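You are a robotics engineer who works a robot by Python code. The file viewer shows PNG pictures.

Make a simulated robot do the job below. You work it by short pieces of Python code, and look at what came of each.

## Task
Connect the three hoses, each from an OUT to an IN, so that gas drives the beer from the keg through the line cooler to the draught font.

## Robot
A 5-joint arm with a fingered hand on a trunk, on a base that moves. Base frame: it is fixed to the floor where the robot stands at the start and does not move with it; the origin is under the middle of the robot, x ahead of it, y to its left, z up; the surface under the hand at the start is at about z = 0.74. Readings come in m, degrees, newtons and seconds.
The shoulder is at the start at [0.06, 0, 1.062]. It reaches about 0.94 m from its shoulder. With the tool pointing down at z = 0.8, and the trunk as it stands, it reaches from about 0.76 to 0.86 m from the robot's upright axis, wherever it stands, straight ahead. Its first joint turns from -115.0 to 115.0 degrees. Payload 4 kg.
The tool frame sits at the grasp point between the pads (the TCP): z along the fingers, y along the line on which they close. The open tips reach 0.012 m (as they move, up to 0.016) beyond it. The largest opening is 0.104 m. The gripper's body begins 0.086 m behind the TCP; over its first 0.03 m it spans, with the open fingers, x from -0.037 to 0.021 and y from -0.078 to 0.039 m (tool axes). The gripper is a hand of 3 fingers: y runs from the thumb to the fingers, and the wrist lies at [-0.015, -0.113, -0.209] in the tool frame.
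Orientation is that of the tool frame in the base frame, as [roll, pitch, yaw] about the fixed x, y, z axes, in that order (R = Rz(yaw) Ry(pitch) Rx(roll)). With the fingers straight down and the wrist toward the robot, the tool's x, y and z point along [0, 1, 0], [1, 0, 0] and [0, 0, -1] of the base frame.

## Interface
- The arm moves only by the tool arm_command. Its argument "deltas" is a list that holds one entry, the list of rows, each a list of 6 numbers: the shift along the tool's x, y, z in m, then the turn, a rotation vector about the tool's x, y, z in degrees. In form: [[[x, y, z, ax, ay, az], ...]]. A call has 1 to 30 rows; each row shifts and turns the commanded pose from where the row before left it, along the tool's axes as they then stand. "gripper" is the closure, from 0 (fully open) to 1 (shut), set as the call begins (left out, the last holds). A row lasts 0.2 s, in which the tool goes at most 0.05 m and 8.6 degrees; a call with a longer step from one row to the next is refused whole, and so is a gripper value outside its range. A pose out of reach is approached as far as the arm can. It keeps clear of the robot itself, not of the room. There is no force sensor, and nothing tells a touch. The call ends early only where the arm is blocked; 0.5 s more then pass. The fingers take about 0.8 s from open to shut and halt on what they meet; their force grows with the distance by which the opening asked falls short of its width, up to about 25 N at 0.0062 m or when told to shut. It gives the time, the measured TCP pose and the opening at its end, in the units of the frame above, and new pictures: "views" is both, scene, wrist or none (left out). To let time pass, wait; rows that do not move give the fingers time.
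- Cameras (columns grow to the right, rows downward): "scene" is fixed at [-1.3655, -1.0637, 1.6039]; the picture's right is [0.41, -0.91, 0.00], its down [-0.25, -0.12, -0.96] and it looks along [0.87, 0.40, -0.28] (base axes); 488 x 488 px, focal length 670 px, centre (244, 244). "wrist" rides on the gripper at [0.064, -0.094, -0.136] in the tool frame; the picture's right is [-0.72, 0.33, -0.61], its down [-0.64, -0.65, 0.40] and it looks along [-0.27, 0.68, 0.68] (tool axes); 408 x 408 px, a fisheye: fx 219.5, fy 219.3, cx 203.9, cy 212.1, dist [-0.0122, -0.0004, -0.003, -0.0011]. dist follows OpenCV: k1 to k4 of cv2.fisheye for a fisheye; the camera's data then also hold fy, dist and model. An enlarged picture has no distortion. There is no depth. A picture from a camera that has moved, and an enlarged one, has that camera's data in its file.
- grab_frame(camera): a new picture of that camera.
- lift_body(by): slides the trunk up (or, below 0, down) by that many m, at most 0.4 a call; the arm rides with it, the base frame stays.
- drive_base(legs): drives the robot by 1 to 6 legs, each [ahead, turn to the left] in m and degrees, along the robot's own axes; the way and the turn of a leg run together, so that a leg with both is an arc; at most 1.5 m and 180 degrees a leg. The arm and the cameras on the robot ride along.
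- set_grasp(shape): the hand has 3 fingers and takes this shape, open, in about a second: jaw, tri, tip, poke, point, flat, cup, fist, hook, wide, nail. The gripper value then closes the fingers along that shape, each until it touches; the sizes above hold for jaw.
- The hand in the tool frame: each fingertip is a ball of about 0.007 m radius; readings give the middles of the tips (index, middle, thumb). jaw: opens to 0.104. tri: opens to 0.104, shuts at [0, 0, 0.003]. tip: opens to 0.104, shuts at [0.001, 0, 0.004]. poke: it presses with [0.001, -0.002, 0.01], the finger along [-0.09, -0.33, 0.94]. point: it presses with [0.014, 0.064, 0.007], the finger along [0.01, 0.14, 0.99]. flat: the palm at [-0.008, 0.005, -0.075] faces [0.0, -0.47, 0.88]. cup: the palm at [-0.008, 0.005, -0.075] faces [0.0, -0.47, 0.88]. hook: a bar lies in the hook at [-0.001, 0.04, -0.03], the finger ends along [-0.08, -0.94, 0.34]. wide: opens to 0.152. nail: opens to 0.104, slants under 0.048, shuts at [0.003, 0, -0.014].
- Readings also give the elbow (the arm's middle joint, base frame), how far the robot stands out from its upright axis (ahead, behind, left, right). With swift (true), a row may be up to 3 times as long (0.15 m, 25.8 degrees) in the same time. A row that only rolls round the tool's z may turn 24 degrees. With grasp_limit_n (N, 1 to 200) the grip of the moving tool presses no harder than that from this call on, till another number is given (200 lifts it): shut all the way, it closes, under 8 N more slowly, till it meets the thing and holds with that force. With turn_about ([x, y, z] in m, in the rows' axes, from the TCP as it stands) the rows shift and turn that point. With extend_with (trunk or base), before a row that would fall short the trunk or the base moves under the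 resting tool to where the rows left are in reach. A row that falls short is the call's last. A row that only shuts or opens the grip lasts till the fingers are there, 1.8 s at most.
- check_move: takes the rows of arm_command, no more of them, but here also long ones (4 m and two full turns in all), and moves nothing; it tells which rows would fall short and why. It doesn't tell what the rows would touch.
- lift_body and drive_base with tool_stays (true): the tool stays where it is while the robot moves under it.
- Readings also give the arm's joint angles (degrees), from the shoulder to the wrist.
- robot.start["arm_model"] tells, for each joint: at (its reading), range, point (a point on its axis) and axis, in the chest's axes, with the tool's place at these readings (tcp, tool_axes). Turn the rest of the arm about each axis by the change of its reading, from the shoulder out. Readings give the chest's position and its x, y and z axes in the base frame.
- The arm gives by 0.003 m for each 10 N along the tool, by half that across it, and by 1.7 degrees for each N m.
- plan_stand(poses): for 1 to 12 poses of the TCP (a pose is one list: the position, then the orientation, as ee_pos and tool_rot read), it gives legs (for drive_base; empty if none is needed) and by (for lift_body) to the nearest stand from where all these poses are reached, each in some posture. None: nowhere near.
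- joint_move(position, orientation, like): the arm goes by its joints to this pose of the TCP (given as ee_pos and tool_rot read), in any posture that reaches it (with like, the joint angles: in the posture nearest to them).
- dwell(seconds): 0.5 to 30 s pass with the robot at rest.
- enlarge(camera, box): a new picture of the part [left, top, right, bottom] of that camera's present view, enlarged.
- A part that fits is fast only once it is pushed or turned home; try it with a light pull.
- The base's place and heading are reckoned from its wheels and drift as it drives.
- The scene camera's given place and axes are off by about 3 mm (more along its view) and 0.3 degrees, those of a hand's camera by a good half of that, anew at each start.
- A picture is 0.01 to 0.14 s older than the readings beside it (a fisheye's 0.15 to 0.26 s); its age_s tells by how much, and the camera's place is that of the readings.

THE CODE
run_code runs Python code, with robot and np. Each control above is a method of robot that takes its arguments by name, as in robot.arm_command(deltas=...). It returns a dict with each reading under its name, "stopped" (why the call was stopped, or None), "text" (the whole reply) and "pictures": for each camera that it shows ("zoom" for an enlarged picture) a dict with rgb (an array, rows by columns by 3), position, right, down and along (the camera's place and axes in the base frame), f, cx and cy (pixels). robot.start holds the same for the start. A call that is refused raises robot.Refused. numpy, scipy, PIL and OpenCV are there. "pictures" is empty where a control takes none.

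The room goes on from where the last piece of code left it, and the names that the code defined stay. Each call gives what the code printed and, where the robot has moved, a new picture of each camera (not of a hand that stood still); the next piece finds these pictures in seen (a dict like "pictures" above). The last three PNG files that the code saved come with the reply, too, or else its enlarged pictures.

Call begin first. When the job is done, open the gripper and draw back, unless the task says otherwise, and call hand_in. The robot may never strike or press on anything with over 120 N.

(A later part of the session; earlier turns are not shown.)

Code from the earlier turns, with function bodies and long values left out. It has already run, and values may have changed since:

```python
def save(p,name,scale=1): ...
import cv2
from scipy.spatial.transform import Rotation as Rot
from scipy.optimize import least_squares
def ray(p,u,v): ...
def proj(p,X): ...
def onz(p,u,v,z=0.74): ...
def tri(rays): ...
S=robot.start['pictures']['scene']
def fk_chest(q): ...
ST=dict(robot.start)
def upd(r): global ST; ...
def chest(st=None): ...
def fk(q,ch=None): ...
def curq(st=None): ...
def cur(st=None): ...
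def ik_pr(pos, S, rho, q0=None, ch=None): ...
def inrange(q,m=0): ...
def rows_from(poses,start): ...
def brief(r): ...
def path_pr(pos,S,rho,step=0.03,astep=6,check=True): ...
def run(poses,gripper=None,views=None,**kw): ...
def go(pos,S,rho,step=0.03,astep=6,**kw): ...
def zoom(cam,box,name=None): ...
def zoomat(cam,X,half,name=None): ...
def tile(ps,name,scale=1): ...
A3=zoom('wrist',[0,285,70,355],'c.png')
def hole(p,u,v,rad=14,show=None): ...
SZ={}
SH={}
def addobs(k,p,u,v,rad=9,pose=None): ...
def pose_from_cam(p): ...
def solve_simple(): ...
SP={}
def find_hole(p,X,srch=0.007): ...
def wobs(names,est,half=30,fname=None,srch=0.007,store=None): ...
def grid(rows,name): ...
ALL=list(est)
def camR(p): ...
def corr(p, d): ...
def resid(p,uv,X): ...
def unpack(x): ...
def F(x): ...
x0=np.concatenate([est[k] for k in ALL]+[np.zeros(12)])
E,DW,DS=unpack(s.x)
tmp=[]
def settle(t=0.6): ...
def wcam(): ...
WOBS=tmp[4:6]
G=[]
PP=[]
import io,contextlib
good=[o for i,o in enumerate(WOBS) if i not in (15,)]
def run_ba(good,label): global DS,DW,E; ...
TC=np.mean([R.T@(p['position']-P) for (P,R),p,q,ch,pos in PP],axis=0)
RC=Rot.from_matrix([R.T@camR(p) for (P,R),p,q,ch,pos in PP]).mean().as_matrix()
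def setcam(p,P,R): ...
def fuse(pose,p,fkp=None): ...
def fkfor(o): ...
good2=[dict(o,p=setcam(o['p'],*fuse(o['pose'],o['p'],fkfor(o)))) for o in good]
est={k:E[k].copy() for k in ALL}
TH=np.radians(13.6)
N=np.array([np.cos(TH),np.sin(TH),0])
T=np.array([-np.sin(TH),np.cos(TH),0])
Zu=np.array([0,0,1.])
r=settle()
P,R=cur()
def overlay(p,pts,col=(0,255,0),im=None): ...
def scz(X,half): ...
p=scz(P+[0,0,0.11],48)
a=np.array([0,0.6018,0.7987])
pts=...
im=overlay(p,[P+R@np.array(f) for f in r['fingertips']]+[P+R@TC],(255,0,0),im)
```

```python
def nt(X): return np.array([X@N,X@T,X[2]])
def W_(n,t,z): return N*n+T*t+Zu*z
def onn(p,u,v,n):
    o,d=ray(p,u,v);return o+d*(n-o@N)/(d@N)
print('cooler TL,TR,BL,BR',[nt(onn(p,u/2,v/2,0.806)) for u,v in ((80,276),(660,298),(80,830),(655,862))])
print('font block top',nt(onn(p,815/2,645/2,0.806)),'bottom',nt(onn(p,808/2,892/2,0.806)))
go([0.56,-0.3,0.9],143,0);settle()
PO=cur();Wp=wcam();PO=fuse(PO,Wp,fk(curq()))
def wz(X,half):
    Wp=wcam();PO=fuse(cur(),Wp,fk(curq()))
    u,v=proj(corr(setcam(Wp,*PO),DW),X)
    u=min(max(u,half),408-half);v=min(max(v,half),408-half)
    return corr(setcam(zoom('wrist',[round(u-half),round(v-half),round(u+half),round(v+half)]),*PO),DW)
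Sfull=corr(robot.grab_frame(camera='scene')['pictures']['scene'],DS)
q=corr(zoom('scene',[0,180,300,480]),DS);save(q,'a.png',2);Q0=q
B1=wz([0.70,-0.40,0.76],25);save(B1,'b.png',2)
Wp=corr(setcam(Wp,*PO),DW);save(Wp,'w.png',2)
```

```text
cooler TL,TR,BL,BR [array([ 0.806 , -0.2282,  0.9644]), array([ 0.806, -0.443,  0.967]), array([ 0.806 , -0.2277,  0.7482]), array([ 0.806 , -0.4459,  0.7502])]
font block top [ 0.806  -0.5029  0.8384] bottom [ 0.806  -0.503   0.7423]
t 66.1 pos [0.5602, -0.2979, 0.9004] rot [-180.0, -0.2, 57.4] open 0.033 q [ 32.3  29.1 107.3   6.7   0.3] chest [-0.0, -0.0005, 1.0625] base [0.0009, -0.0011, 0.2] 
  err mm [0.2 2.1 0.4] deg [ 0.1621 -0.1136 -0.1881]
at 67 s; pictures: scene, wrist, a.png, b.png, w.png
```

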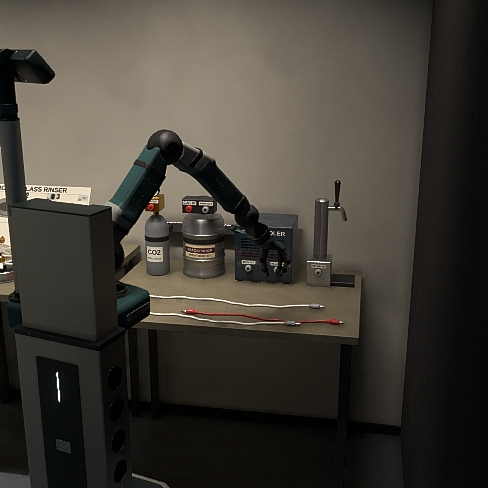

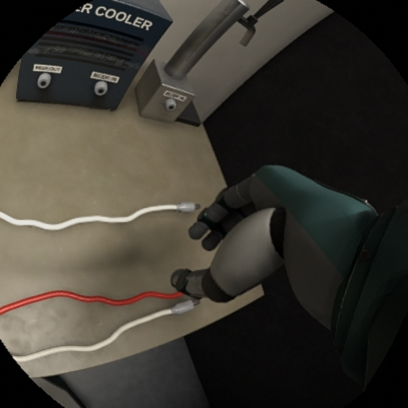

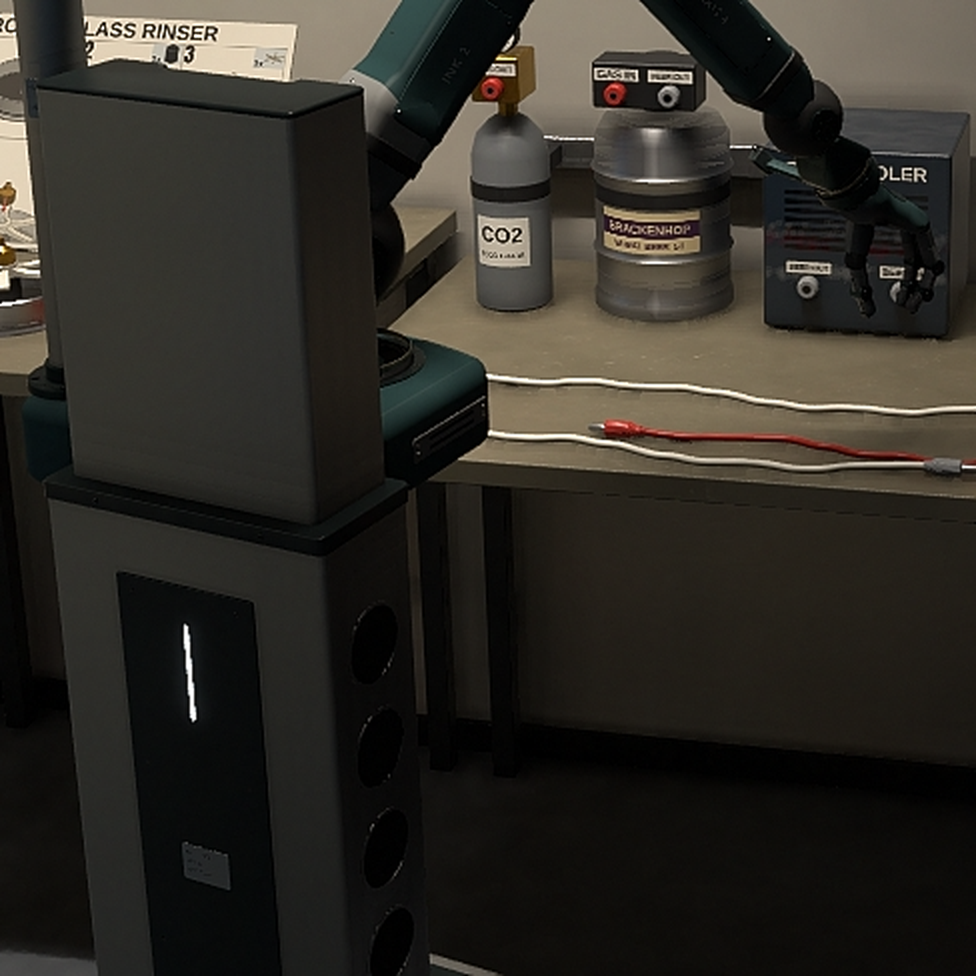

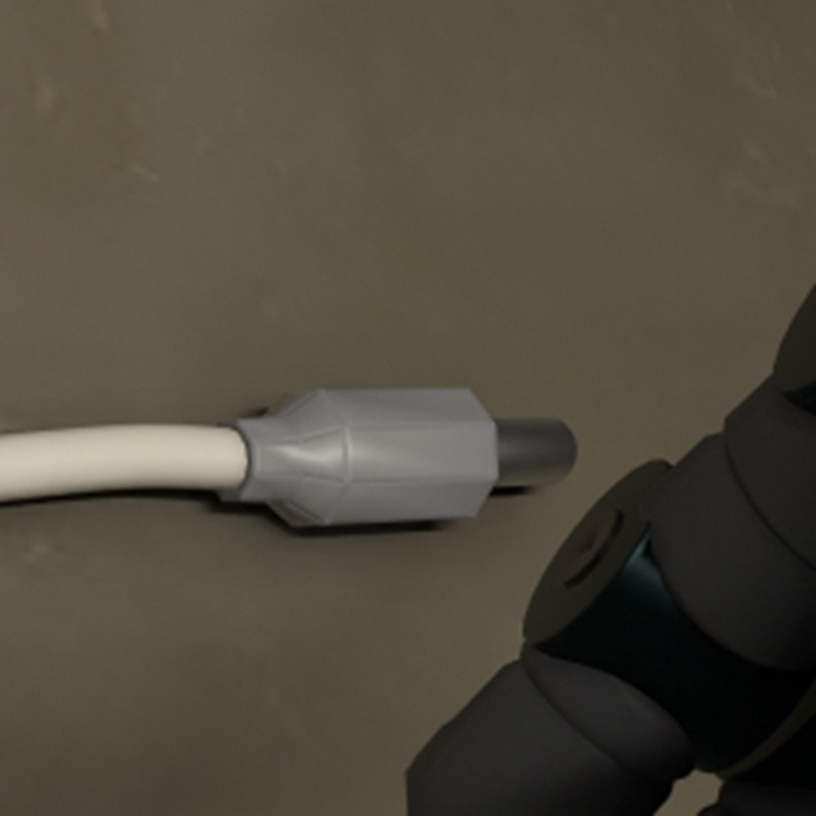

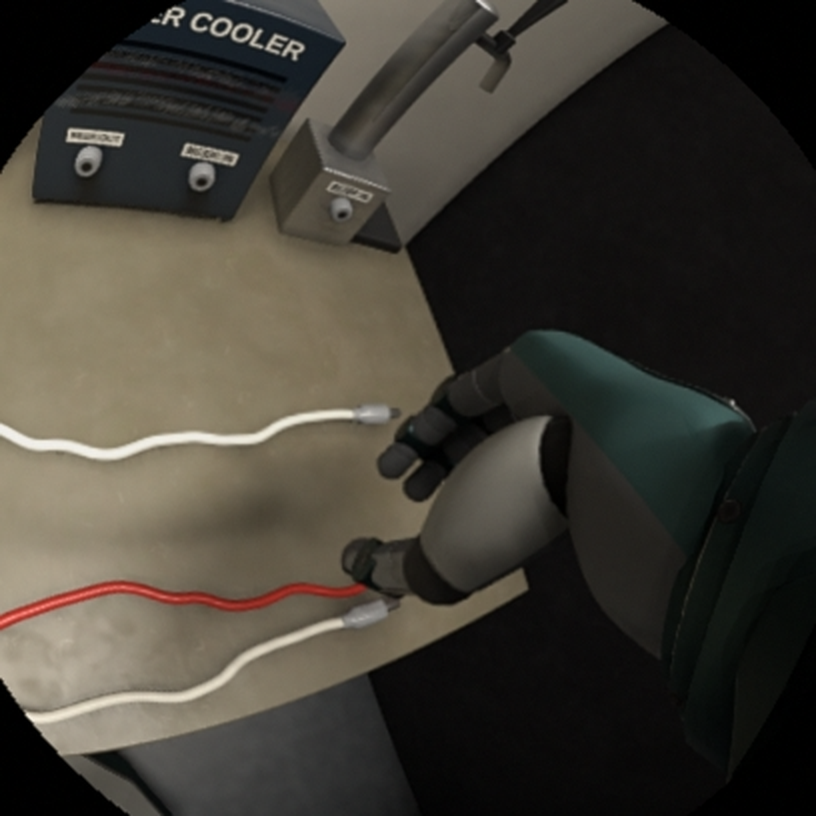

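```python
PLG=dict(nl=0.018,nr=0.0047,bl=0.0276,af=0.020,tl=0.034,el=0.040,na=0.011)
def plug_lines(F,u,up=Zu):
    u=u/np.linalg.norm(u);e1=np.cross(up,u);e1/=np.linalg.norm(e1);e2=np.cross(u,e1)
    def ring(s,r,n,ph=0): return [F+u*s+r*(np.cos(a)*e1+np.sin(a)*e2) for a in ph+np.arange(n)*2*np.pi/n]
    c=1/np.cos(np.pi/8)/2
    rs=[ring(0,PLG['af']*c,8,np.pi/8),ring(-PLG['bl'],PLG['af']*c,8,np.pi/8),ring(-PLG['tl'],PLG['na']*c,8,np.pi/8),ring(-PLG['el'],PLG['na']*c,8,np.pi/8)]
    ns=[ring(0,PLG['nr'],24),ring(PLG['nl'],PLG['nr'],24)]
    return rs,ns
def draw_plug(p,F,u,sc=2,up=Zu,im=None):
    if im is None: im=cv2.resize(p['rgb'],None,fx=sc,fy=sc,interpolation=cv2.INTER_CUBIC)
    rs,ns=plug_lines(F,u,up)
    pr=lambda r:np.array([(proj(p,X)*sc-0.5)*8 for X in r]).astype(np.int32)
    for a,b in ((rs[0],rs[1]),(rs[2],rs[3]),(ns[0],ns[1])):
        cv2.polylines(im,[cv2.convexHull(np.vstack([pr(a),pr(b)]))],True,(0,255,0),1,cv2.LINE_AA,3)
    for r in (rs[0],rs[3],ns[1]): cv2.polylines(im,[pr(r)],True,(255,255,0),1,cv2.LINE_AA,3)
    return im
def crop(im,c,h):
    x,y=int(c[0]),int(c[1]);x=np.clip(x,0,im.shape[1]-1);y=np.clip(y,0,im.shape[0]-1)
    return np.pad(im,((h,h),(h,h),(0,0)))[y:y+2*h,x:x+2*h]
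def show_plug(ps,F,u,name='a.png',up=Zu,h=300,sc=2):
    tile([crop(draw_plug(p,F,u,sc,up),proj(p,F-0.011*u)*sc,h) for p in ps],name)
sp=corr(SP['w1R'],DS)
tip,e1=tri([ray(sp,353,256),ray(B1,563/2,450/2)]);end,e2=tri([ray(sp,155,245),ray(B1,232/2,462/2)])
print(tip,e1,end,e2,np.linalg.norm(tip-end))
u=(tip-end)/np.linalg.norm(tip-end);F=tip-u*0.018;print(F,u,nt(F),np.degrees(np.arctan2(u@T,u@N)))
show_plug([sp,B1],F,u)
for nme,(a,b) in dict(FR=(528,590)).items(): print(nme,nt(onz(Wp,a/2,b/2,0.744)))
print('edge',nt(onz(Wp,60/2,755/2,0.744)),'FL',nt(onz(corr(A3,DW),66,88,0.744)))
print('leg foot',nt(onz(Q0,505/2,775/2,0)),nt(onz(Q0,442/2,767/2,0)))
```

```text
[ 0.7062 -0.4341  0.7496] [0.0001 0.0001] [ 0.6924 -0.3802  0.7489] [0. 0.] 0.055662506403367826
[ 0.7017 -0.4167  0.7494] [ 0.2481 -0.9687  0.0113] [ 0.5841 -0.57    0.7494] -89.23325693676979
FR [ 0.3745 -0.699   0.744 ]
edge [ 0.3737 -0.2443  0.744 ] FL [0.3703 0.2115 0.744 ]
leg foot [0.9805 0.1756 0.    ] [0.9841 0.2684 0.    ]
at 67 s; pictures: a.png
```

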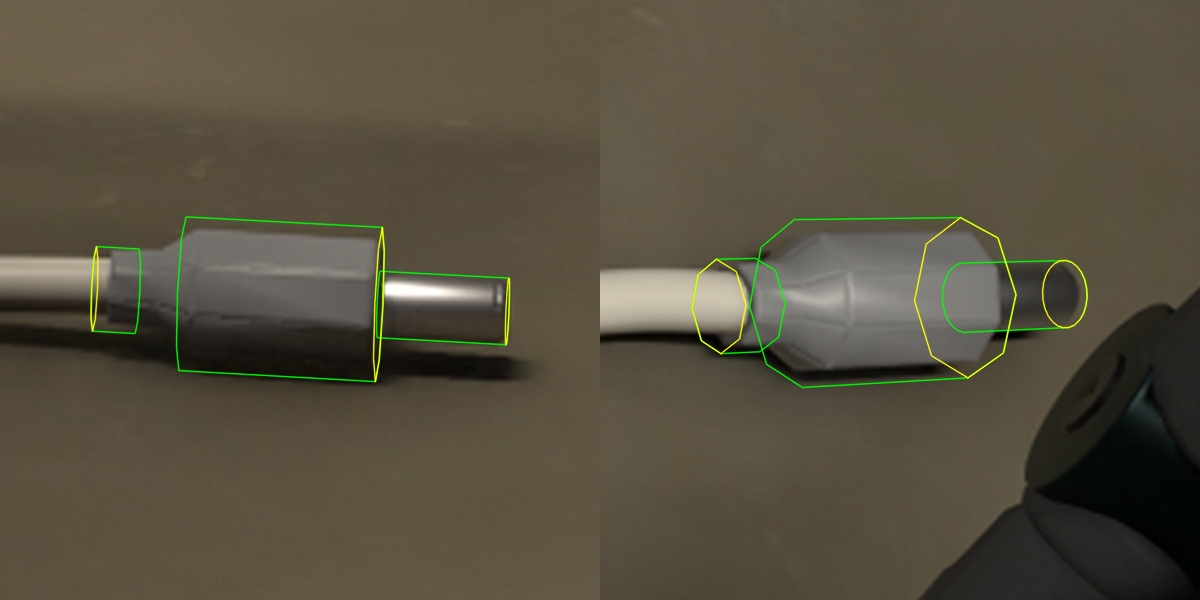

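```python
PLG.update(af=0.0175,bl=0.026,nl=0.0175,el=0.038,tl=0.033,na=0.0095)
CORR=[np.eye(3),np.zeros(3)]
def cur(st=None):
    st=st or ST;R=Rot.from_euler('xyz',st['tool_rot'],degrees=True).as_matrix()
    return CORR[0]@np.array(st['ee_pos'])+CORR[1],CORR[0]@R
def chest(st=None):
    st=st or ST
    return CORR[0]@np.array(st['chest position'])+CORR[1],CORR[0]@Rot.from_matrix(np.array(st['chest axes']).T).as_matrix()
def toworld(p):
    q=dict(p);q['position']=CORR[0]@p['position']+CORR[1]
    for k in('right','down','along'): q[k]=CORR[0]@p[k]
    return q
def pose_now(Wp=None):
    Wp=Wp or wcam();return fuse(cur(),toworld(Wp),fk(curq()))
def wfull():
    Wp=wcam();PO=pose_now(Wp);p=corr(setcam(Wp,*PO),DW);p['pose']=PO;return p
def wz(X,half):
    Wp=wfull();u,v=proj(Wp,X)
    u=min(max(u,half),408-half);v=min(max(v,half),408-half)
    p=corr(setcam(zoom('wrist',[round(u-half),round(v-half),round(u+half),round(v+half)]),*Wp['pose']),DW);p['pose']=Wp['pose'];return p
def basepose():
    c,R=chest();h=R[:,0];return c@N,c@T,np.degrees(np.arctan2(h@T,h@N))
def look_sockets(names,srch=0.012,half=30):
    out=[];ims=[];Wp=wfull()
    for k in names:
        u,v=proj(Wp,est[k])
        if not(half<u<408-half and half<v<408-half) or np.hypot(u-204,v-212)>185: continue
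        p=wz(est[k],half);h,a,uv=find_hole(p,est[k],srch)
        ok=0.3<h[2]/a<2.2 and np.hypot(h[0]-uv[0],h[1]-uv[1])<1.3*srch*p['f']/((est[k]-p['position'])@p['along'])
        if ok: out.append(dict(k=k,p=p,uv=h[:2]))
        im=p['rgb'].copy();cv2.drawMarker(im,(int(h[0]),int(h[1])),(0,255,0) if ok else (255,0,255),cv2.MARKER_CROSS,10,1)
        cv2.drawMarker(im,(int(uv[0]),int(uv[1])),(255,255,0),cv2.MARKER_TILTED_CROSS,8,1)
        ims.append(crop(im,uv,100))
    return out,ims
def reloc(obs,apply=True):
    c=chest()[0]*[1,1,0]
    def tf(x):
        R=Rot.from_rotvec([0,0,x[2]]).as_matrix();return R,c-R@c+[x[0],x[1],0]
    def rs(x):
        R,d=tf(x);r=[]
        for o in obs:
            oo,dd=ray(o['p'],*o['uv']);oo=R@oo+d;dd=R@dd;v=est[o['k']]-oo;r.append(v-dd*(v@dd))
        return np.array(r)
    s=least_squares(lambda x:np.concatenate([rs(x).ravel()/0.0004,x/[0.02,0.02,0.03]]),np.zeros(3),x_scale=0.001)
    print('reloc dx,dy mm',s.x[:2]*1000,'deg',np.degrees(s.x[2]),'res',[(o['k'],round(float(np.linalg.norm(e))*1000,1)) for o,e in zip(obs,rs(s.x))])
    if apply:
        R,d=tf(s.x);CORR[0]=R@CORR[0];CORR[1]=R@CORR[1]+d
    print('base',np.round(basepose(),3))
def gojoint(q1,astep=5,**kw):
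    q0=curq();q1=np.array(q1,float);d=np.abs(q1-q0)
    n=int(np.ceil(max(d[0]+abs((q1-q0)[1:4].sum())+d[4],d[1]*1.5+d[2])/astep))+1
    return run([fk(q0+(q1-q0)*i/n) for i in range(1,n+1)],**kw)
def drive_to(n,t,head,back=False):
    n0,t0,h0=basepose();d=np.hypot(n-n0,t-t0);a=np.degrees(np.arctan2(t-t0,n-n0))
    if back: a+=180;d=-d
    w=lambda x:float((x+180)%360-180)
    legs=[l for l in [[0,w(a-h0)],[float(d),0],[0,w(head-a)]] if abs(l[0])>0.002 or abs(l[1])>0.5]
    print(legs);r=upd(robot.drive_base(legs=legs));brief(r);print('base',np.round(basepose(),3));return r
go([0.52,-0.2,1.08],140,0)
gojoint([-40,-10,128,25,0])
r=drive_to(0.08,-0.37,-35);print(r['text'])
```

```text
t 68.5 pos [0.5191, -0.2027, 1.0804] rot [177.0, 0.2, 64.8] open 0.033 q [ 25.6   0.5 114.7  24.8  -0.3] chest [0.0003, -0.0006, 1.0625] base [0.0009, -0.0011, 0.2] 
  err mm [-0.8997 -2.7006  0.4006] deg [-0.1875  0.0846 -0.0279]
t 72.6 pos [0.3682, 0.2818, 1.065] rot [179.2, 0.0, 130.1] open 0.033 q [-40.3 -11.4 128.7  24.9   0.1] chest [-0.0001, -0.0004, 1.0625] base [0.0009, -0.0011, 0.2] 
  err mm [-5.5775 -0.3433  4.4983] deg [ 0.5035 -0.6305  0.1031]
[[0, -64.1595209199752], [0.37823335459930835, 0], [0, 42.759520633496294]]
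t 79.8 pos [0.6045, -0.2289, 1.0656] rot [179.2, -0.1, 107.6] open 0.033 q [-40.3 -11.2 128.6  24.8   0. ] chest [0.1548, -0.3473, 1.062] base [0.1558, -0.3484, -22.9] 
base [  0.069  -0.374 -36.257]
t: 79.8
ee_pos: [0.6045, -0.2289, 1.0656]
tool_rot: [179.2, -0.1, 107.6]
opening: 0.033
shape: jaw
fingertips: [[0.0047, 0.0232, 0.004], [-0.011, 0.0231, 0.0038], [-0.0006, -0.0232, 0.0029]]
joint angles: [-40.3, -11.2, 0.0, 128.6, 0.0, 24.8, 0.0]
elbow: [0.1797, -0.3809, 1.4036]
trunk travel left (down, up): [-0.575, 0.415]
robot x, y, heading: [0.1558, -0.3484, -22.9]
stands out: [0.429, 0.286, 0.327, 0.326]
chest position: [0.1548, -0.3473, 1.062]
chest axes: [[0.9228, -0.3852, -0.0001], [0.3852, 0.9228, 0.0], [0.0001, 0.0, 1.0]]
at 80 s; pictures: scene, wrist
```

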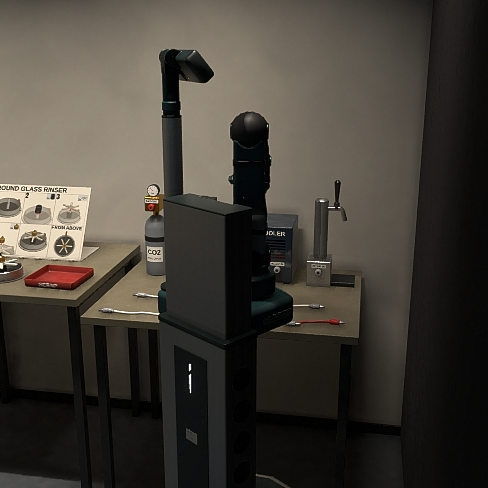

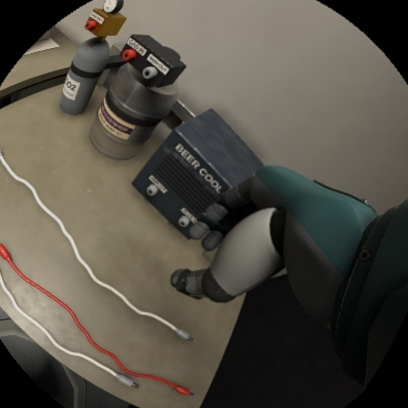

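```python
settle()
o1,i1=look_sockets(['gasout','gasin','kegout','coolout','coolin'],srch=0.02)
go(W_(0.6,-0.5,0.9),135,0);settle()
o2,i2=look_sockets(['coolout','coolin','font'],srch=0.02)
grid([i1,i2],'a.png')
reloc(o1+o2,apply=False)
```

```text
t 82.6 pos [0.7023, -0.3456, 0.8945] rot [172.0, -0.2, 91.0] open 0.033 q [-23.9  18.  131.9 -14.9   0.3] chest [0.1548, -0.3472, 1.062] base [0.1558, -0.3484, -22.9] 
  err mm [ 1.5532 -0.7053 -5.5007] deg [ 0.1996  0.0042 -0.2146]
reloc dx,dy mm [14.3566  6.9122] deg 1.0364517659988919 res [('gasin', 0.2), ('coolout', 0.4), ('coolin', 0.5), ('coolin', 0.6), ('font', 0.5)]
base [  0.069  -0.374 -36.324]
at 83 s; pictures: scene, wrist, a.png
```

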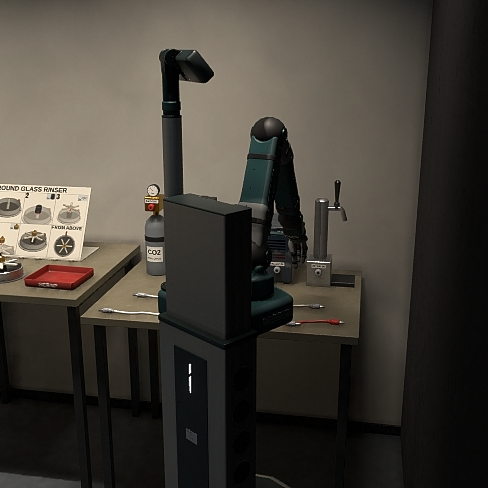

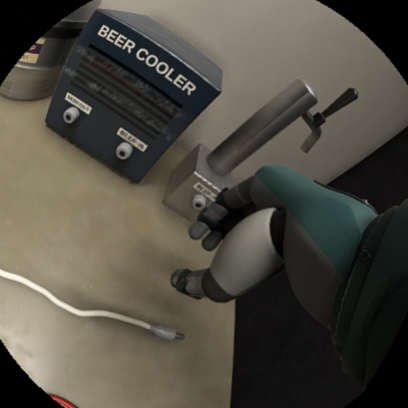

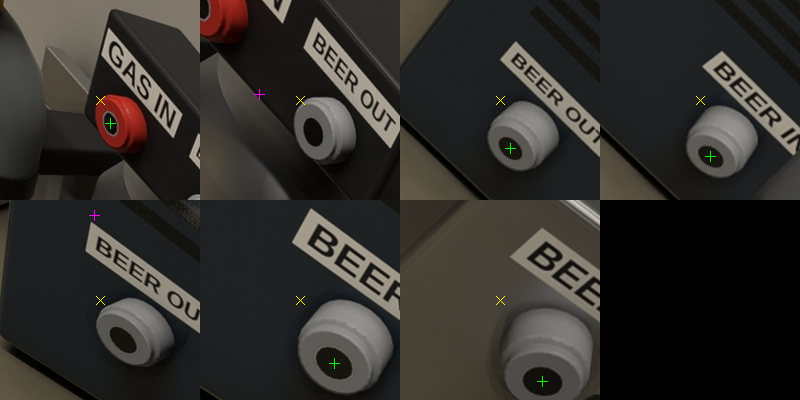

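```python
reloc(o1+o2)
o3,i3=look_sockets(['coolout','coolin','font'],srch=0.005);reloc(o3,apply=False)
GC=np.array([-0.0025,0,0.0036])
def ik_grasp(C,u,sg,th=14,wth=3,wy=2,wg=2,q0=None,ch=None):
    u=u/np.linalg.norm(u)
    def f(q):
        P,R=fk(q,ch);ut=R.T@u
        return np.concatenate([(P+R@GC-C)/0.0001,[np.degrees(np.arcsin(ut[1]))/wy,np.degrees(np.arcsin(R[2,1]))/wg,(np.degrees(np.arctan2(ut[2],sg*ut[0]))-th)/wth]])
    if q0 is None: q0,_=ik_pr(C,143,0,ch=ch)
    s=least_squares(f,q0);q=s.x;P,R=fk(q,ch);ut=R.T@u
    return q,dict(yawmis=round(np.degrees(np.arcsin(ut[1])),1),gamma=round(np.degrees(np.arcsin(R[2,1])),1),theta=round(np.degrees(np.arctan2(ut[2],sg*ut[0])),1),ok=inrange(q,1),e=round(np.linalg.norm(s.fun[:3])*0.1,2))
def ik_plug(tipw,uw,tip_t,u_t,q0=None,ch=None):
    def f(q):
        P,R=fk(q,ch);return np.concatenate([(P+R@tip_t-tipw)/0.001,(R@u_t-uw)/0.01])
    if q0 is None: q0,_=ik_pr(tipw-uw*0.03,168,90*np.sign(u_t[0]),ch=ch)
    s=least_squares(f,q0);return s.x,np.linalg.norm(s.fun)
def SR(q): return q[1]+q[2]+q[3],q[4]
def goq(q,**kw):
    return go(fk(q)[0],*SR(q),**kw)
C=F-u*0.0135
qg,info=ik_grasp(C,u,-1);print(qg,info)
Pg,Rg=fk(qg);print(Pg,Rg)
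ut=Rg.T@u;tt=GC+ut*(0.0135+0.0175)
for d in (-0.05,0.0175): print(ik_plug(est['font']+N*d,N,tt,ut))
go(Pg+[0,0,0.05],*SR(qg),gripper=0.6);r=settle();print(r['fingertips'])
B=wz(F-0.011*u,35);Sx=scz(F-0.011*u,20)
show_plug([Sx,B],F,u,h=350)
```

```text
reloc dx,dy mm [14.3566  6.9122] deg 1.0364517659988919 res [('gasin', 0.2), ('coolout', 0.4), ('coolin', 0.5), ('coolin', 0.6), ('font', 0.5)]
base [  0.084  -0.37  -35.287]
reloc dx,dy mm [-0.3838 -0.0176] deg 0.04146071533386196 res [('coolout', 0.1), ('coolin', 0.1), ('font', 0.0)]
base [  0.084  -0.37  -35.287]
[-17.1627  39.9885 128.4419 -27.8738 -23.8205] {'yawmis': np.float64(0.1), 'gamma': np.float64(-0.0), 'theta': np.float64(14.2), 'ok': True, 'e': np.float64(0.0)}
[ 0.6976 -0.4004  0.7521] [[-0.2387  0.9691  0.0628]
 [ 0.9366  0.2468 -0.2488]
 [-0.2566 -0.0006 -0.9665]]
(array([ -25.4041,   47.3221,   89.2468,   31.8922, -108.6988]), np.float64(1.348192890287702e-13))
(array([ -26.4101,   57.213 ,   69.3902,   41.8918, -107.672 ]), np.float64(4.1213506749381197e-13))
t 85.2 pos [0.68, -0.4144, 0.8057] rot [-179.9, 15.1, 103.6] open 0.0423 q [-17.3  30.4 131.1 -20.9 -23.9] chest [0.1547, -0.3472, 1.062] base [0.1558, -0.3484, -22.9] 
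  err mm [-2.0828  2.3983  3.642 ] deg [-0.2411  0.002   0.322 ]
[[0.0064, 0.0275, 0.004], [-0.011, 0.0279, 0.0036], [-0.0005, -0.0286, 0.0024]]
at 86 s; pictures: scene, wrist, a.png
```

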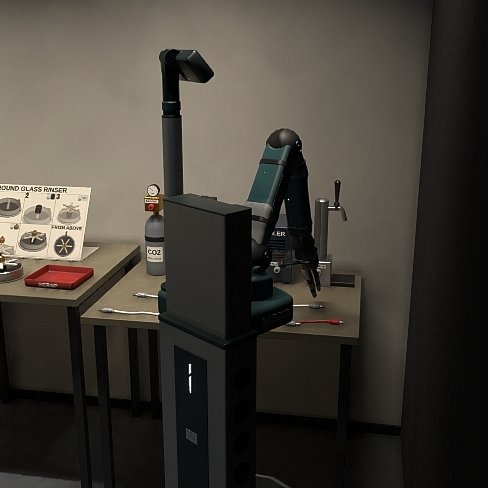

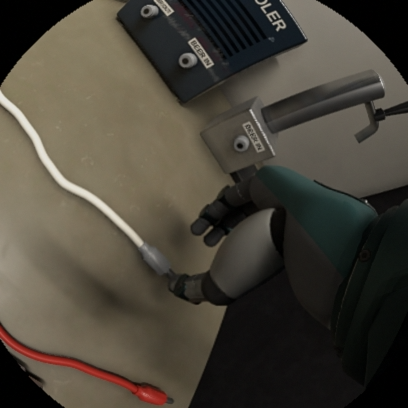

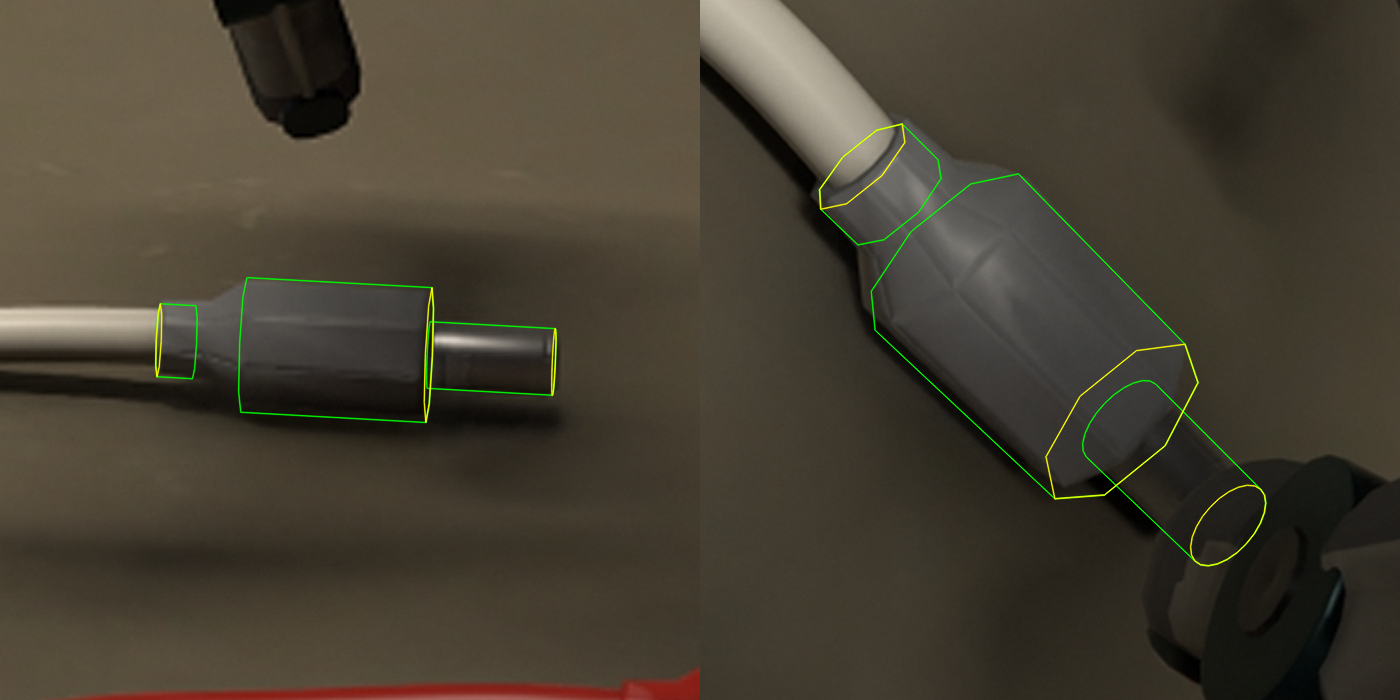

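```python
CMD=[None]
def to_odo(P,R): return CORR[0].T@(P-CORR[1]),CORR[0].T@R
def perr(P,Q):
    p,R=pose_now();return (p-P)*1000,np.degrees(Rot.from_matrix(R@Q.T).as_rotvec())
def jmove(q):
    P,R=fk(q);Po,Ro=to_odo(P,R)
    like=[float(q[0]),float(q[1]),0,float(q[2]),0,float(q[3]),float(q[4])]
    r=upd(robot.joint_move(position=[float(v) for v in Po],orientation=[float(v) for v in Rot.from_matrix(Ro).as_euler('xyz',degrees=True)],like=like))
    brief(r);settle();print('  err',*perr(P,R));CMD[0]=(Po,Ro);return r
qh,_=ik_pr(Pg+[0,0,0.05],*SR(qg));print(qh)
print('before',*perr(*fk(qh)))
r=jmove(qh);print(r['text'])
```

```text
[-17.1612  31.1576 130.5466 -21.1476 -23.8205]
before [-2.2076  2.002   3.5743] [-0.0998 -0.0334  0.265 ]
t 86.3 pos [0.6827, -0.4165, 0.8023] rot [-179.9, 15.1, 103.5] open 0.0423 q [-17.2  31.1 130.6 -21.2 -24. ] chest [0.1549, -0.3472, 1.062] base [0.1558, -0.3484, -22.9] 
  err [ 0.3832 -0.2578 -0.3129] [-0.1618 -0.0346  0.2128]
t: 86.3
ee_pos: [0.6827, -0.4165, 0.8023]
tool_rot: [-179.9, 15.1, 103.5]
opening: 0.0423
shape: jaw
fingertips: [[0.0064, 0.0275, 0.004], [-0.011, 0.0279, 0.0036], [-0.0005, -0.0286, 0.0024]]
joint angles: [-17.2, 31.1, 0.0, 130.6, 0.0, -21.2, -24.0]
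elbow: [0.4186, -0.3922, 1.3336]
trunk travel left (down, up): [-0.575, 0.415]
robot x, y, heading: [0.1558, -0.3484, -22.9]
stands out: [0.571, 0.286, 0.326, 0.326]
chest position: [0.1549, -0.3472, 1.062]
chest axes: [[0.9224, -0.3863, -0.0002], [0.3863, 0.9224, -0.0002], [0.0002, 0.0001, 1.0]]
at 87 s; pictures: scene, wrist
```

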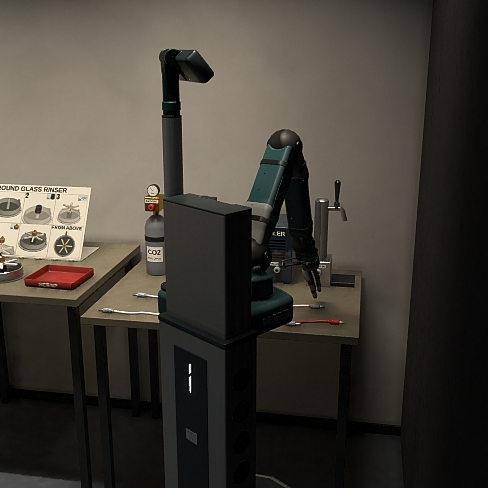

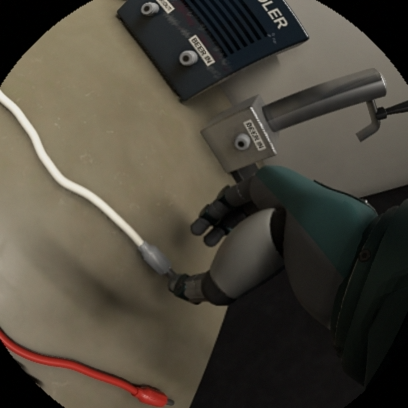

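```python
def cmdw(): return CORR[0]@CMD[0][0]+CORR[1],CORR[0]@CMD[0][1]
def cmdq():
    P,R=cmdw()
    def f(q):
        p,Q=fk(q);return np.concatenate([(p-P)/0.001,Rot.from_matrix(Q@R.T).as_rotvec()/0.005])
    return least_squares(f,curq()).x
def path_pr(pos,S,rho,step=0.03,astep=6,check=True):
    q=cmdq();p0=cmdw()[0];S0,r0=SR(q);pos=np.array(pos,float)
    q1,e=ik_pr(pos,S,rho)
    n=int(np.ceil(max(np.linalg.norm(pos-p0)/step,(abs(S-S0)+abs(rho-r0)+abs(q1[0]-q[0]))/astep,1)))
    poses=[]
    for i in range(1,n+1):
        s=i/n
        q,e=ik_pr(p0+(pos-p0)*s,S0+(S-S0)*s,r0+(rho-r0)*s,q)
        if check and (e>1e-3 or not inrange(q)): raise ValueError(f'unreachable at {s:.2f} q={q} e={e}')
        poses.append(fk(q))
    return poses
def run(poses,gripper=None,views=None,quiet=False,wait=0.6,**kw):
    rows=rows_from(poses,cmdw());r=None
    for i in range(0,len(rows),30):
        a=dict(deltas=[rows[i:i+30]],**kw)
        if gripper is not None:a['gripper']=gripper
        r=upd(robot.arm_command(**a))
        if r['stopped']:
            print(r['text']);settle();CMD[0]=to_odo(*pose_now());raise RuntimeError('stopped: '+str(r['stopped']))
    CMD[0]=to_odo(*poses[-1])
    if wait: r=settle(wait)
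    e=perr(*poses[-1])
    if not quiet: print('t',r['t'],'ntz',nt(cur()[0]),'open',r['opening'],'q',curq(),'cz',r['chest position'][2],'err ntz mm',np.round(nt(e[0]),1),'deg',np.round(nt(e[1]),2))
    return r
def grip(g,n=5,**kw):
    r=upd(robot.arm_command(deltas=[[[0,0,0,0,0,0]]*n],gripper=g,**kw));r=settle();print('open',r['opening'],r['fingertips'],r['stopped'] or '');return r
go(Pg+[0,0,0.015],*SR(qg),step=0.01)
go(Pg+[0,0,0.004],*SR(qg),step=0.005)
B=wz(F-0.011*u,45);Sx=scz(F-0.011*u,20)
show_plug([Sx,B],F,u,h=350)
```

```text
t 88.8 ntz [ 0.5832 -0.5541  0.7661] open 0.0423 q [-17.1  37.6 129.1 -26.2 -24.1] cz 1.062 err ntz mm [-0.3 -0.9 -1.4] deg [-0.25  0.01  0.16]
t 90.2 ntz [ 0.5844 -0.5546  0.7551] open 0.0423 q [-17.1  39.4 128.6 -27.4 -24. ] cz 1.062 err ntz mm [ 0.1 -0.8 -0.9] deg [-0.15  0.04  0.18]
at 90 s; pictures: scene, wrist, a.png
```

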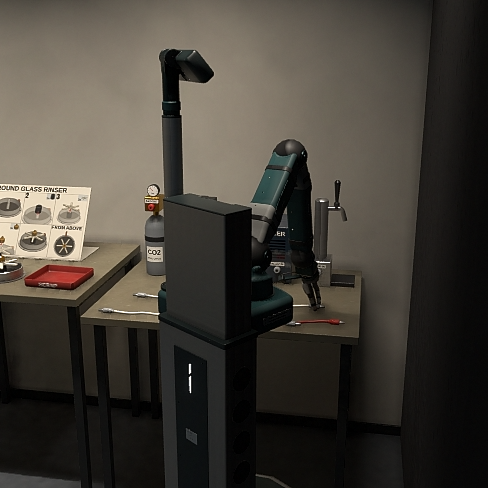

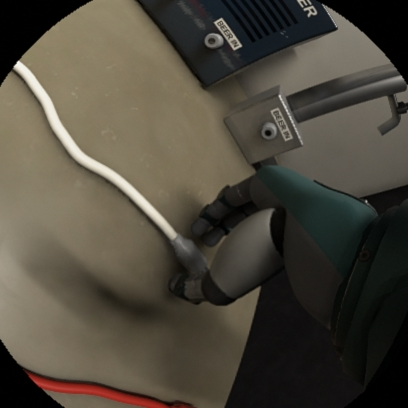

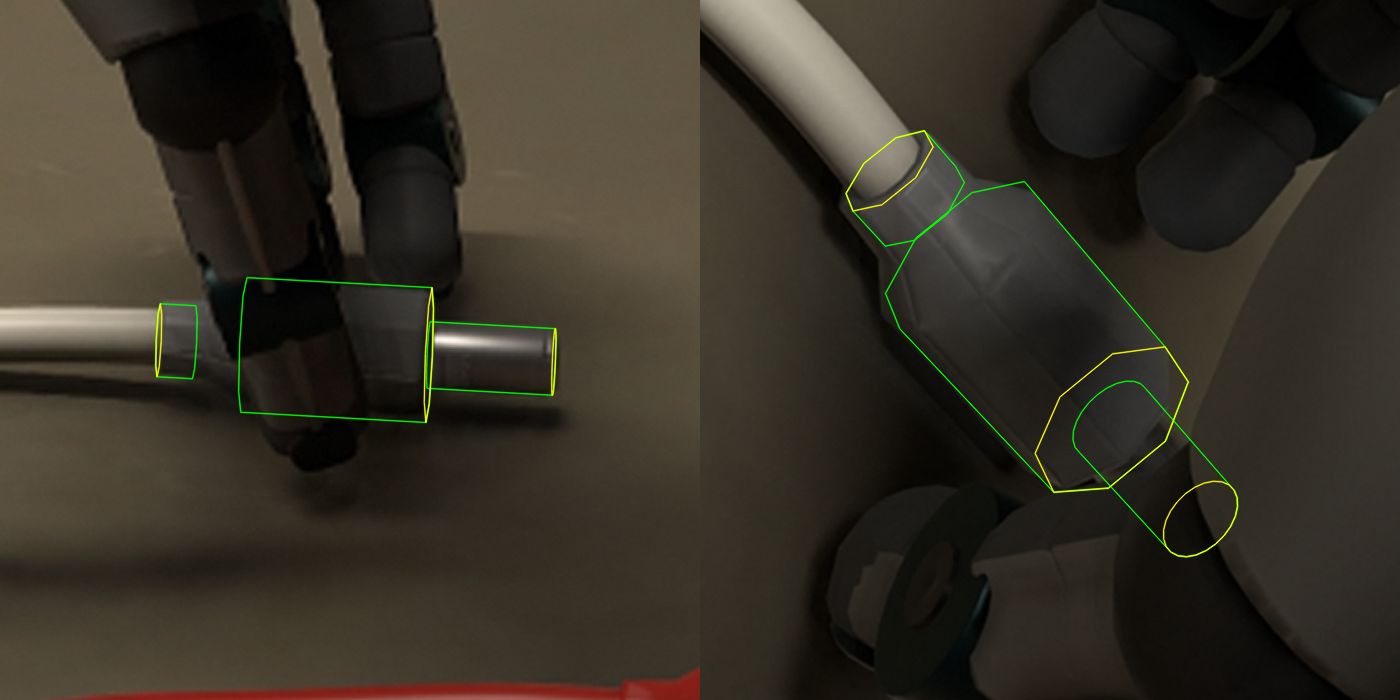

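```python
go(Pg+T*0.001+[0,0,0.0012],*SR(qg),step=0.003)
r=grip(1.0,n=6,grasp_limit_n=6)
B0=wz(F-0.011*u,45)
r=grip(1.0,n=4,grasp_limit_n=200)
B=wz(F-0.011*u,45);Sx=scz(F-0.011*u,20)
show_plug([Sx,B0,B],F,u,h=300)
P,R=pose_now();F_t=R.T@(F-P);u_t=R.T@u;print(F_t,u_t)
go(Pg+[0,0,0.05],*SR(qg),step=0.008)
P,R=pose_now();Fw=P+R@F_t;uw=R@u_t
B=wz(Fw-0.011*uw,45);Sx=scz(Fw-0.011*uw,20)
show_plug([Sx,B],Fw,uw,h=350,name='b.png');print(ST['fingertips'])
```

```text
t 91.4 ntz [ 0.5846 -0.5522  0.754 ] open 0.0416 q [-17.3  39.6 128.7 -28.  -23.9] cz 1.0621 err ntz mm [ 0.1 -0.1  1.1] deg [-0.18 -0.24  0.02]
open 0.0117 [[0.0052, 0.0093, 0.0034], [-0.0106, 0.008, 0.0032], [-0.0001, -0.0193, 0.0034]] 
open 0.0068 [[0.0046, 0.0079, 0.0047], [-0.0124, 0.0057, 0.0035], [0.0002, -0.0186, 0.0025]] 
[-0.0155  0.0001  0.0096] [-0.9686 -0.0022  0.2486]
t 98.1 ntz [ 0.585  -0.5527  0.8019] open 0.0079 q [-17.2  31.2 130.6 -21.3 -24. ] cz 1.062 err ntz mm [-0.1  0.3 -0.5] deg [-0.13 -0.02  0.17]
[[0.0046, 0.0079, 0.0047], [-0.0105, 0.0068, 0.0045], [-0.0012, -0.0189, 0.0036]]
at 98 s; pictures: scene, wrist, a.png, b.png
```

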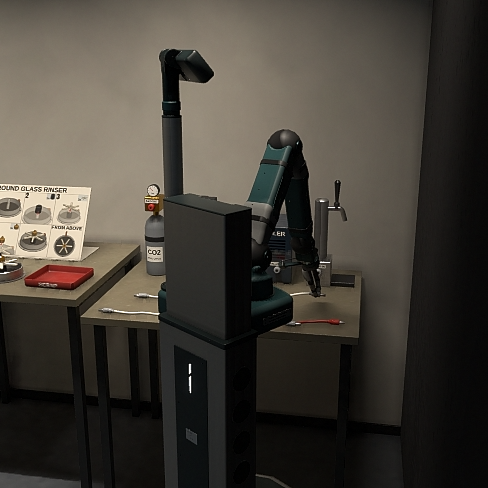

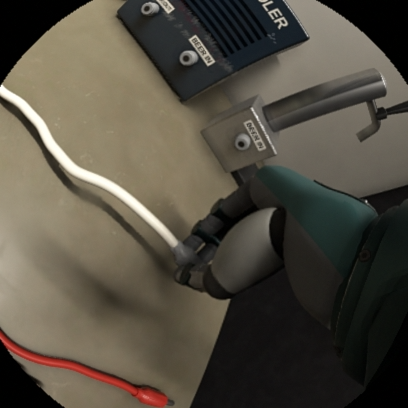

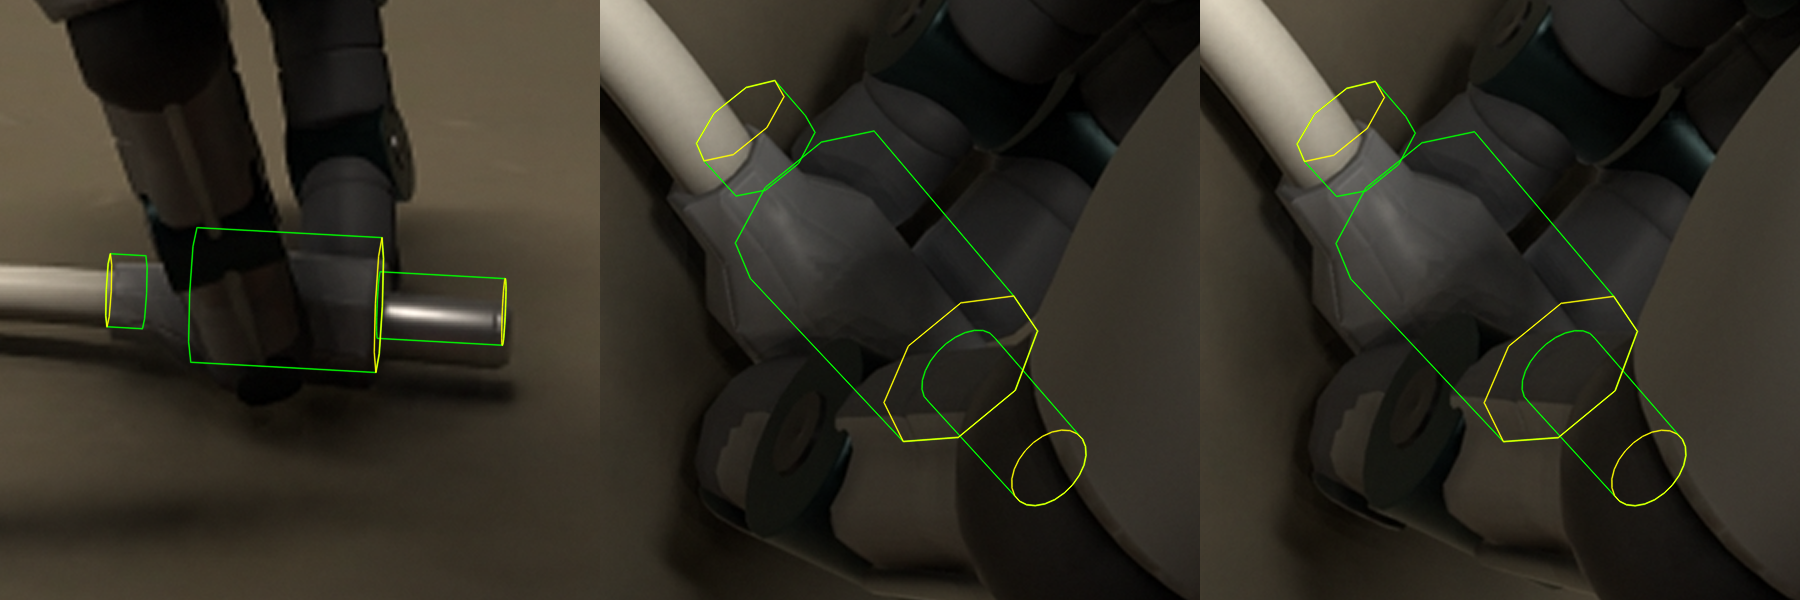

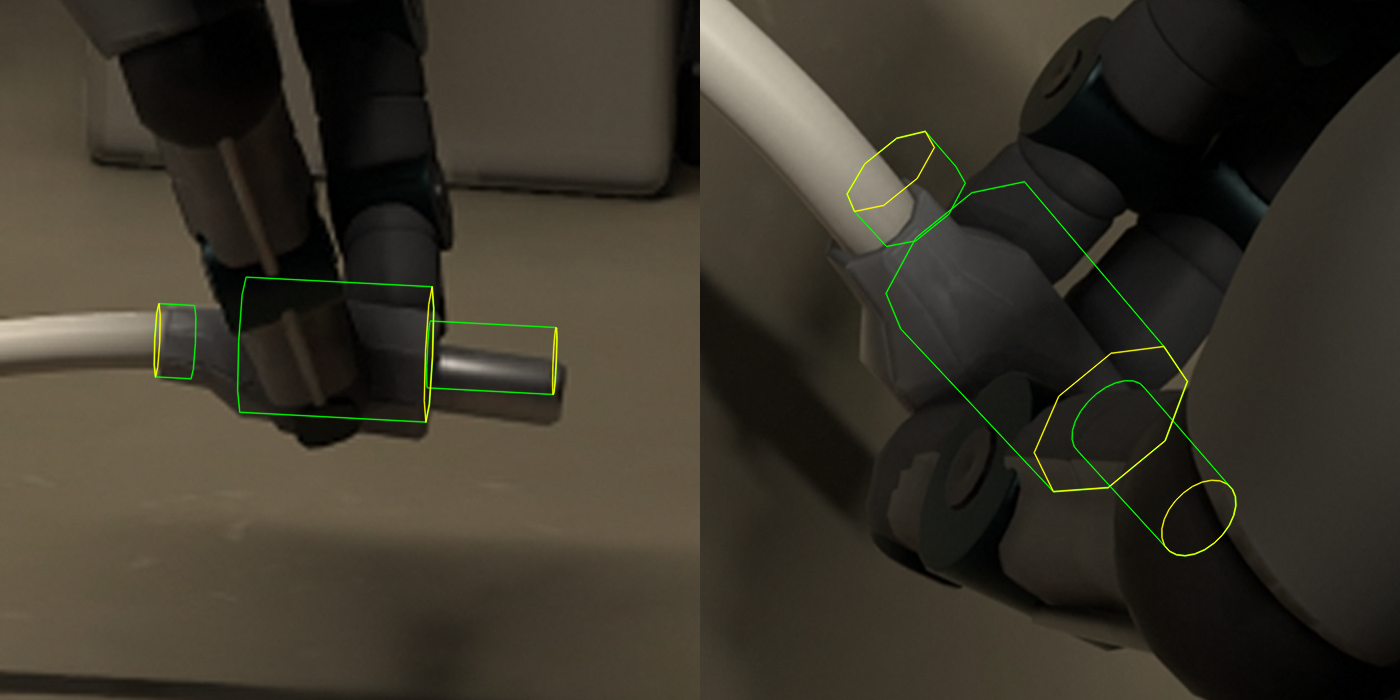

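```python
def totool(p,pose):
    P,R=pose;q=dict(p);q['position']=R.T@(p['position']-P)
    for k in('right','down','along'): q[k]=R.T@p[k]
    return q
def hand_views(F_t,u_t,scene=True,wrist=True):
    PO=pose_now();P,R=PO;X=P+R@(F_t-0.011*u_t);out=[]
    if scene: out.append(totool(scz(X,16),PO))
    if wrist: out.append(totool(wz(X,40),PO))
    return out
def show_hand(ps,F_t,u_t,name='a.png',h=300,draw=True,gain=1.0,sc=2):
    ims=[]
    for p in ps:
        im=cv2.resize(np.clip(255*(p['rgb']/255.)**(1/gain),0,255).astype(np.uint8),None,fx=sc,fy=sc,interpolation=cv2.INTER_CUBIC)
        if draw: im=draw_plug(p,F_t,u_t,sc,np.array([0,0,-1.]),im)
        ims.append(crop(im,proj(p,F_t-0.011*u_t)*sc,h) if h else im)
    tile(ims,name)
F_t=F_t+[0,-0.0055,0.001]
HV=hand_views(F_t,u_t)
go(W_(0.62,-0.56,0.81),172,-50);HV+=hand_views(F_t,u_t,wrist=False)
go(W_(0.66,-0.555,0.81),168,-80);HV+=hand_views(F_t,u_t)
print(ST['fingertips'])
show_hand([HV[0],HV[2],HV[3]],F_t,u_t,'a.png',h=0,draw=False,gain=1.5,sc=1)
show_hand([HV[1],HV[4]],F_t,u_t,'b.png',h=0,draw=False,gain=1.5,sc=2)
```

```text
t 101.4 ntz [ 0.6213 -0.56    0.8096] open 0.0084 q [-19.5  41.3  97.9  32.8 -49.9] cz 1.062 err ntz mm [ 0.6 -0.5 -0.1] deg [ 0.01 -0.03 -0.12]
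t 103.8 ntz [ 0.6615 -0.5555  0.8096] open 0.0083 q [-22.7  42.6  96.1  29.5 -79.8] cz 1.062 err ntz mm [ 0.1 -0.6 -0.6] deg [ 0.09  0.17 -0.29]
[[0.0073, 0.0081, 0.0036], [-0.0111, 0.0062, 0.0035], [0.0001, -0.0184, 0.0026]]
at 104 s; pictures: scene, wrist, a.png, b.png
```

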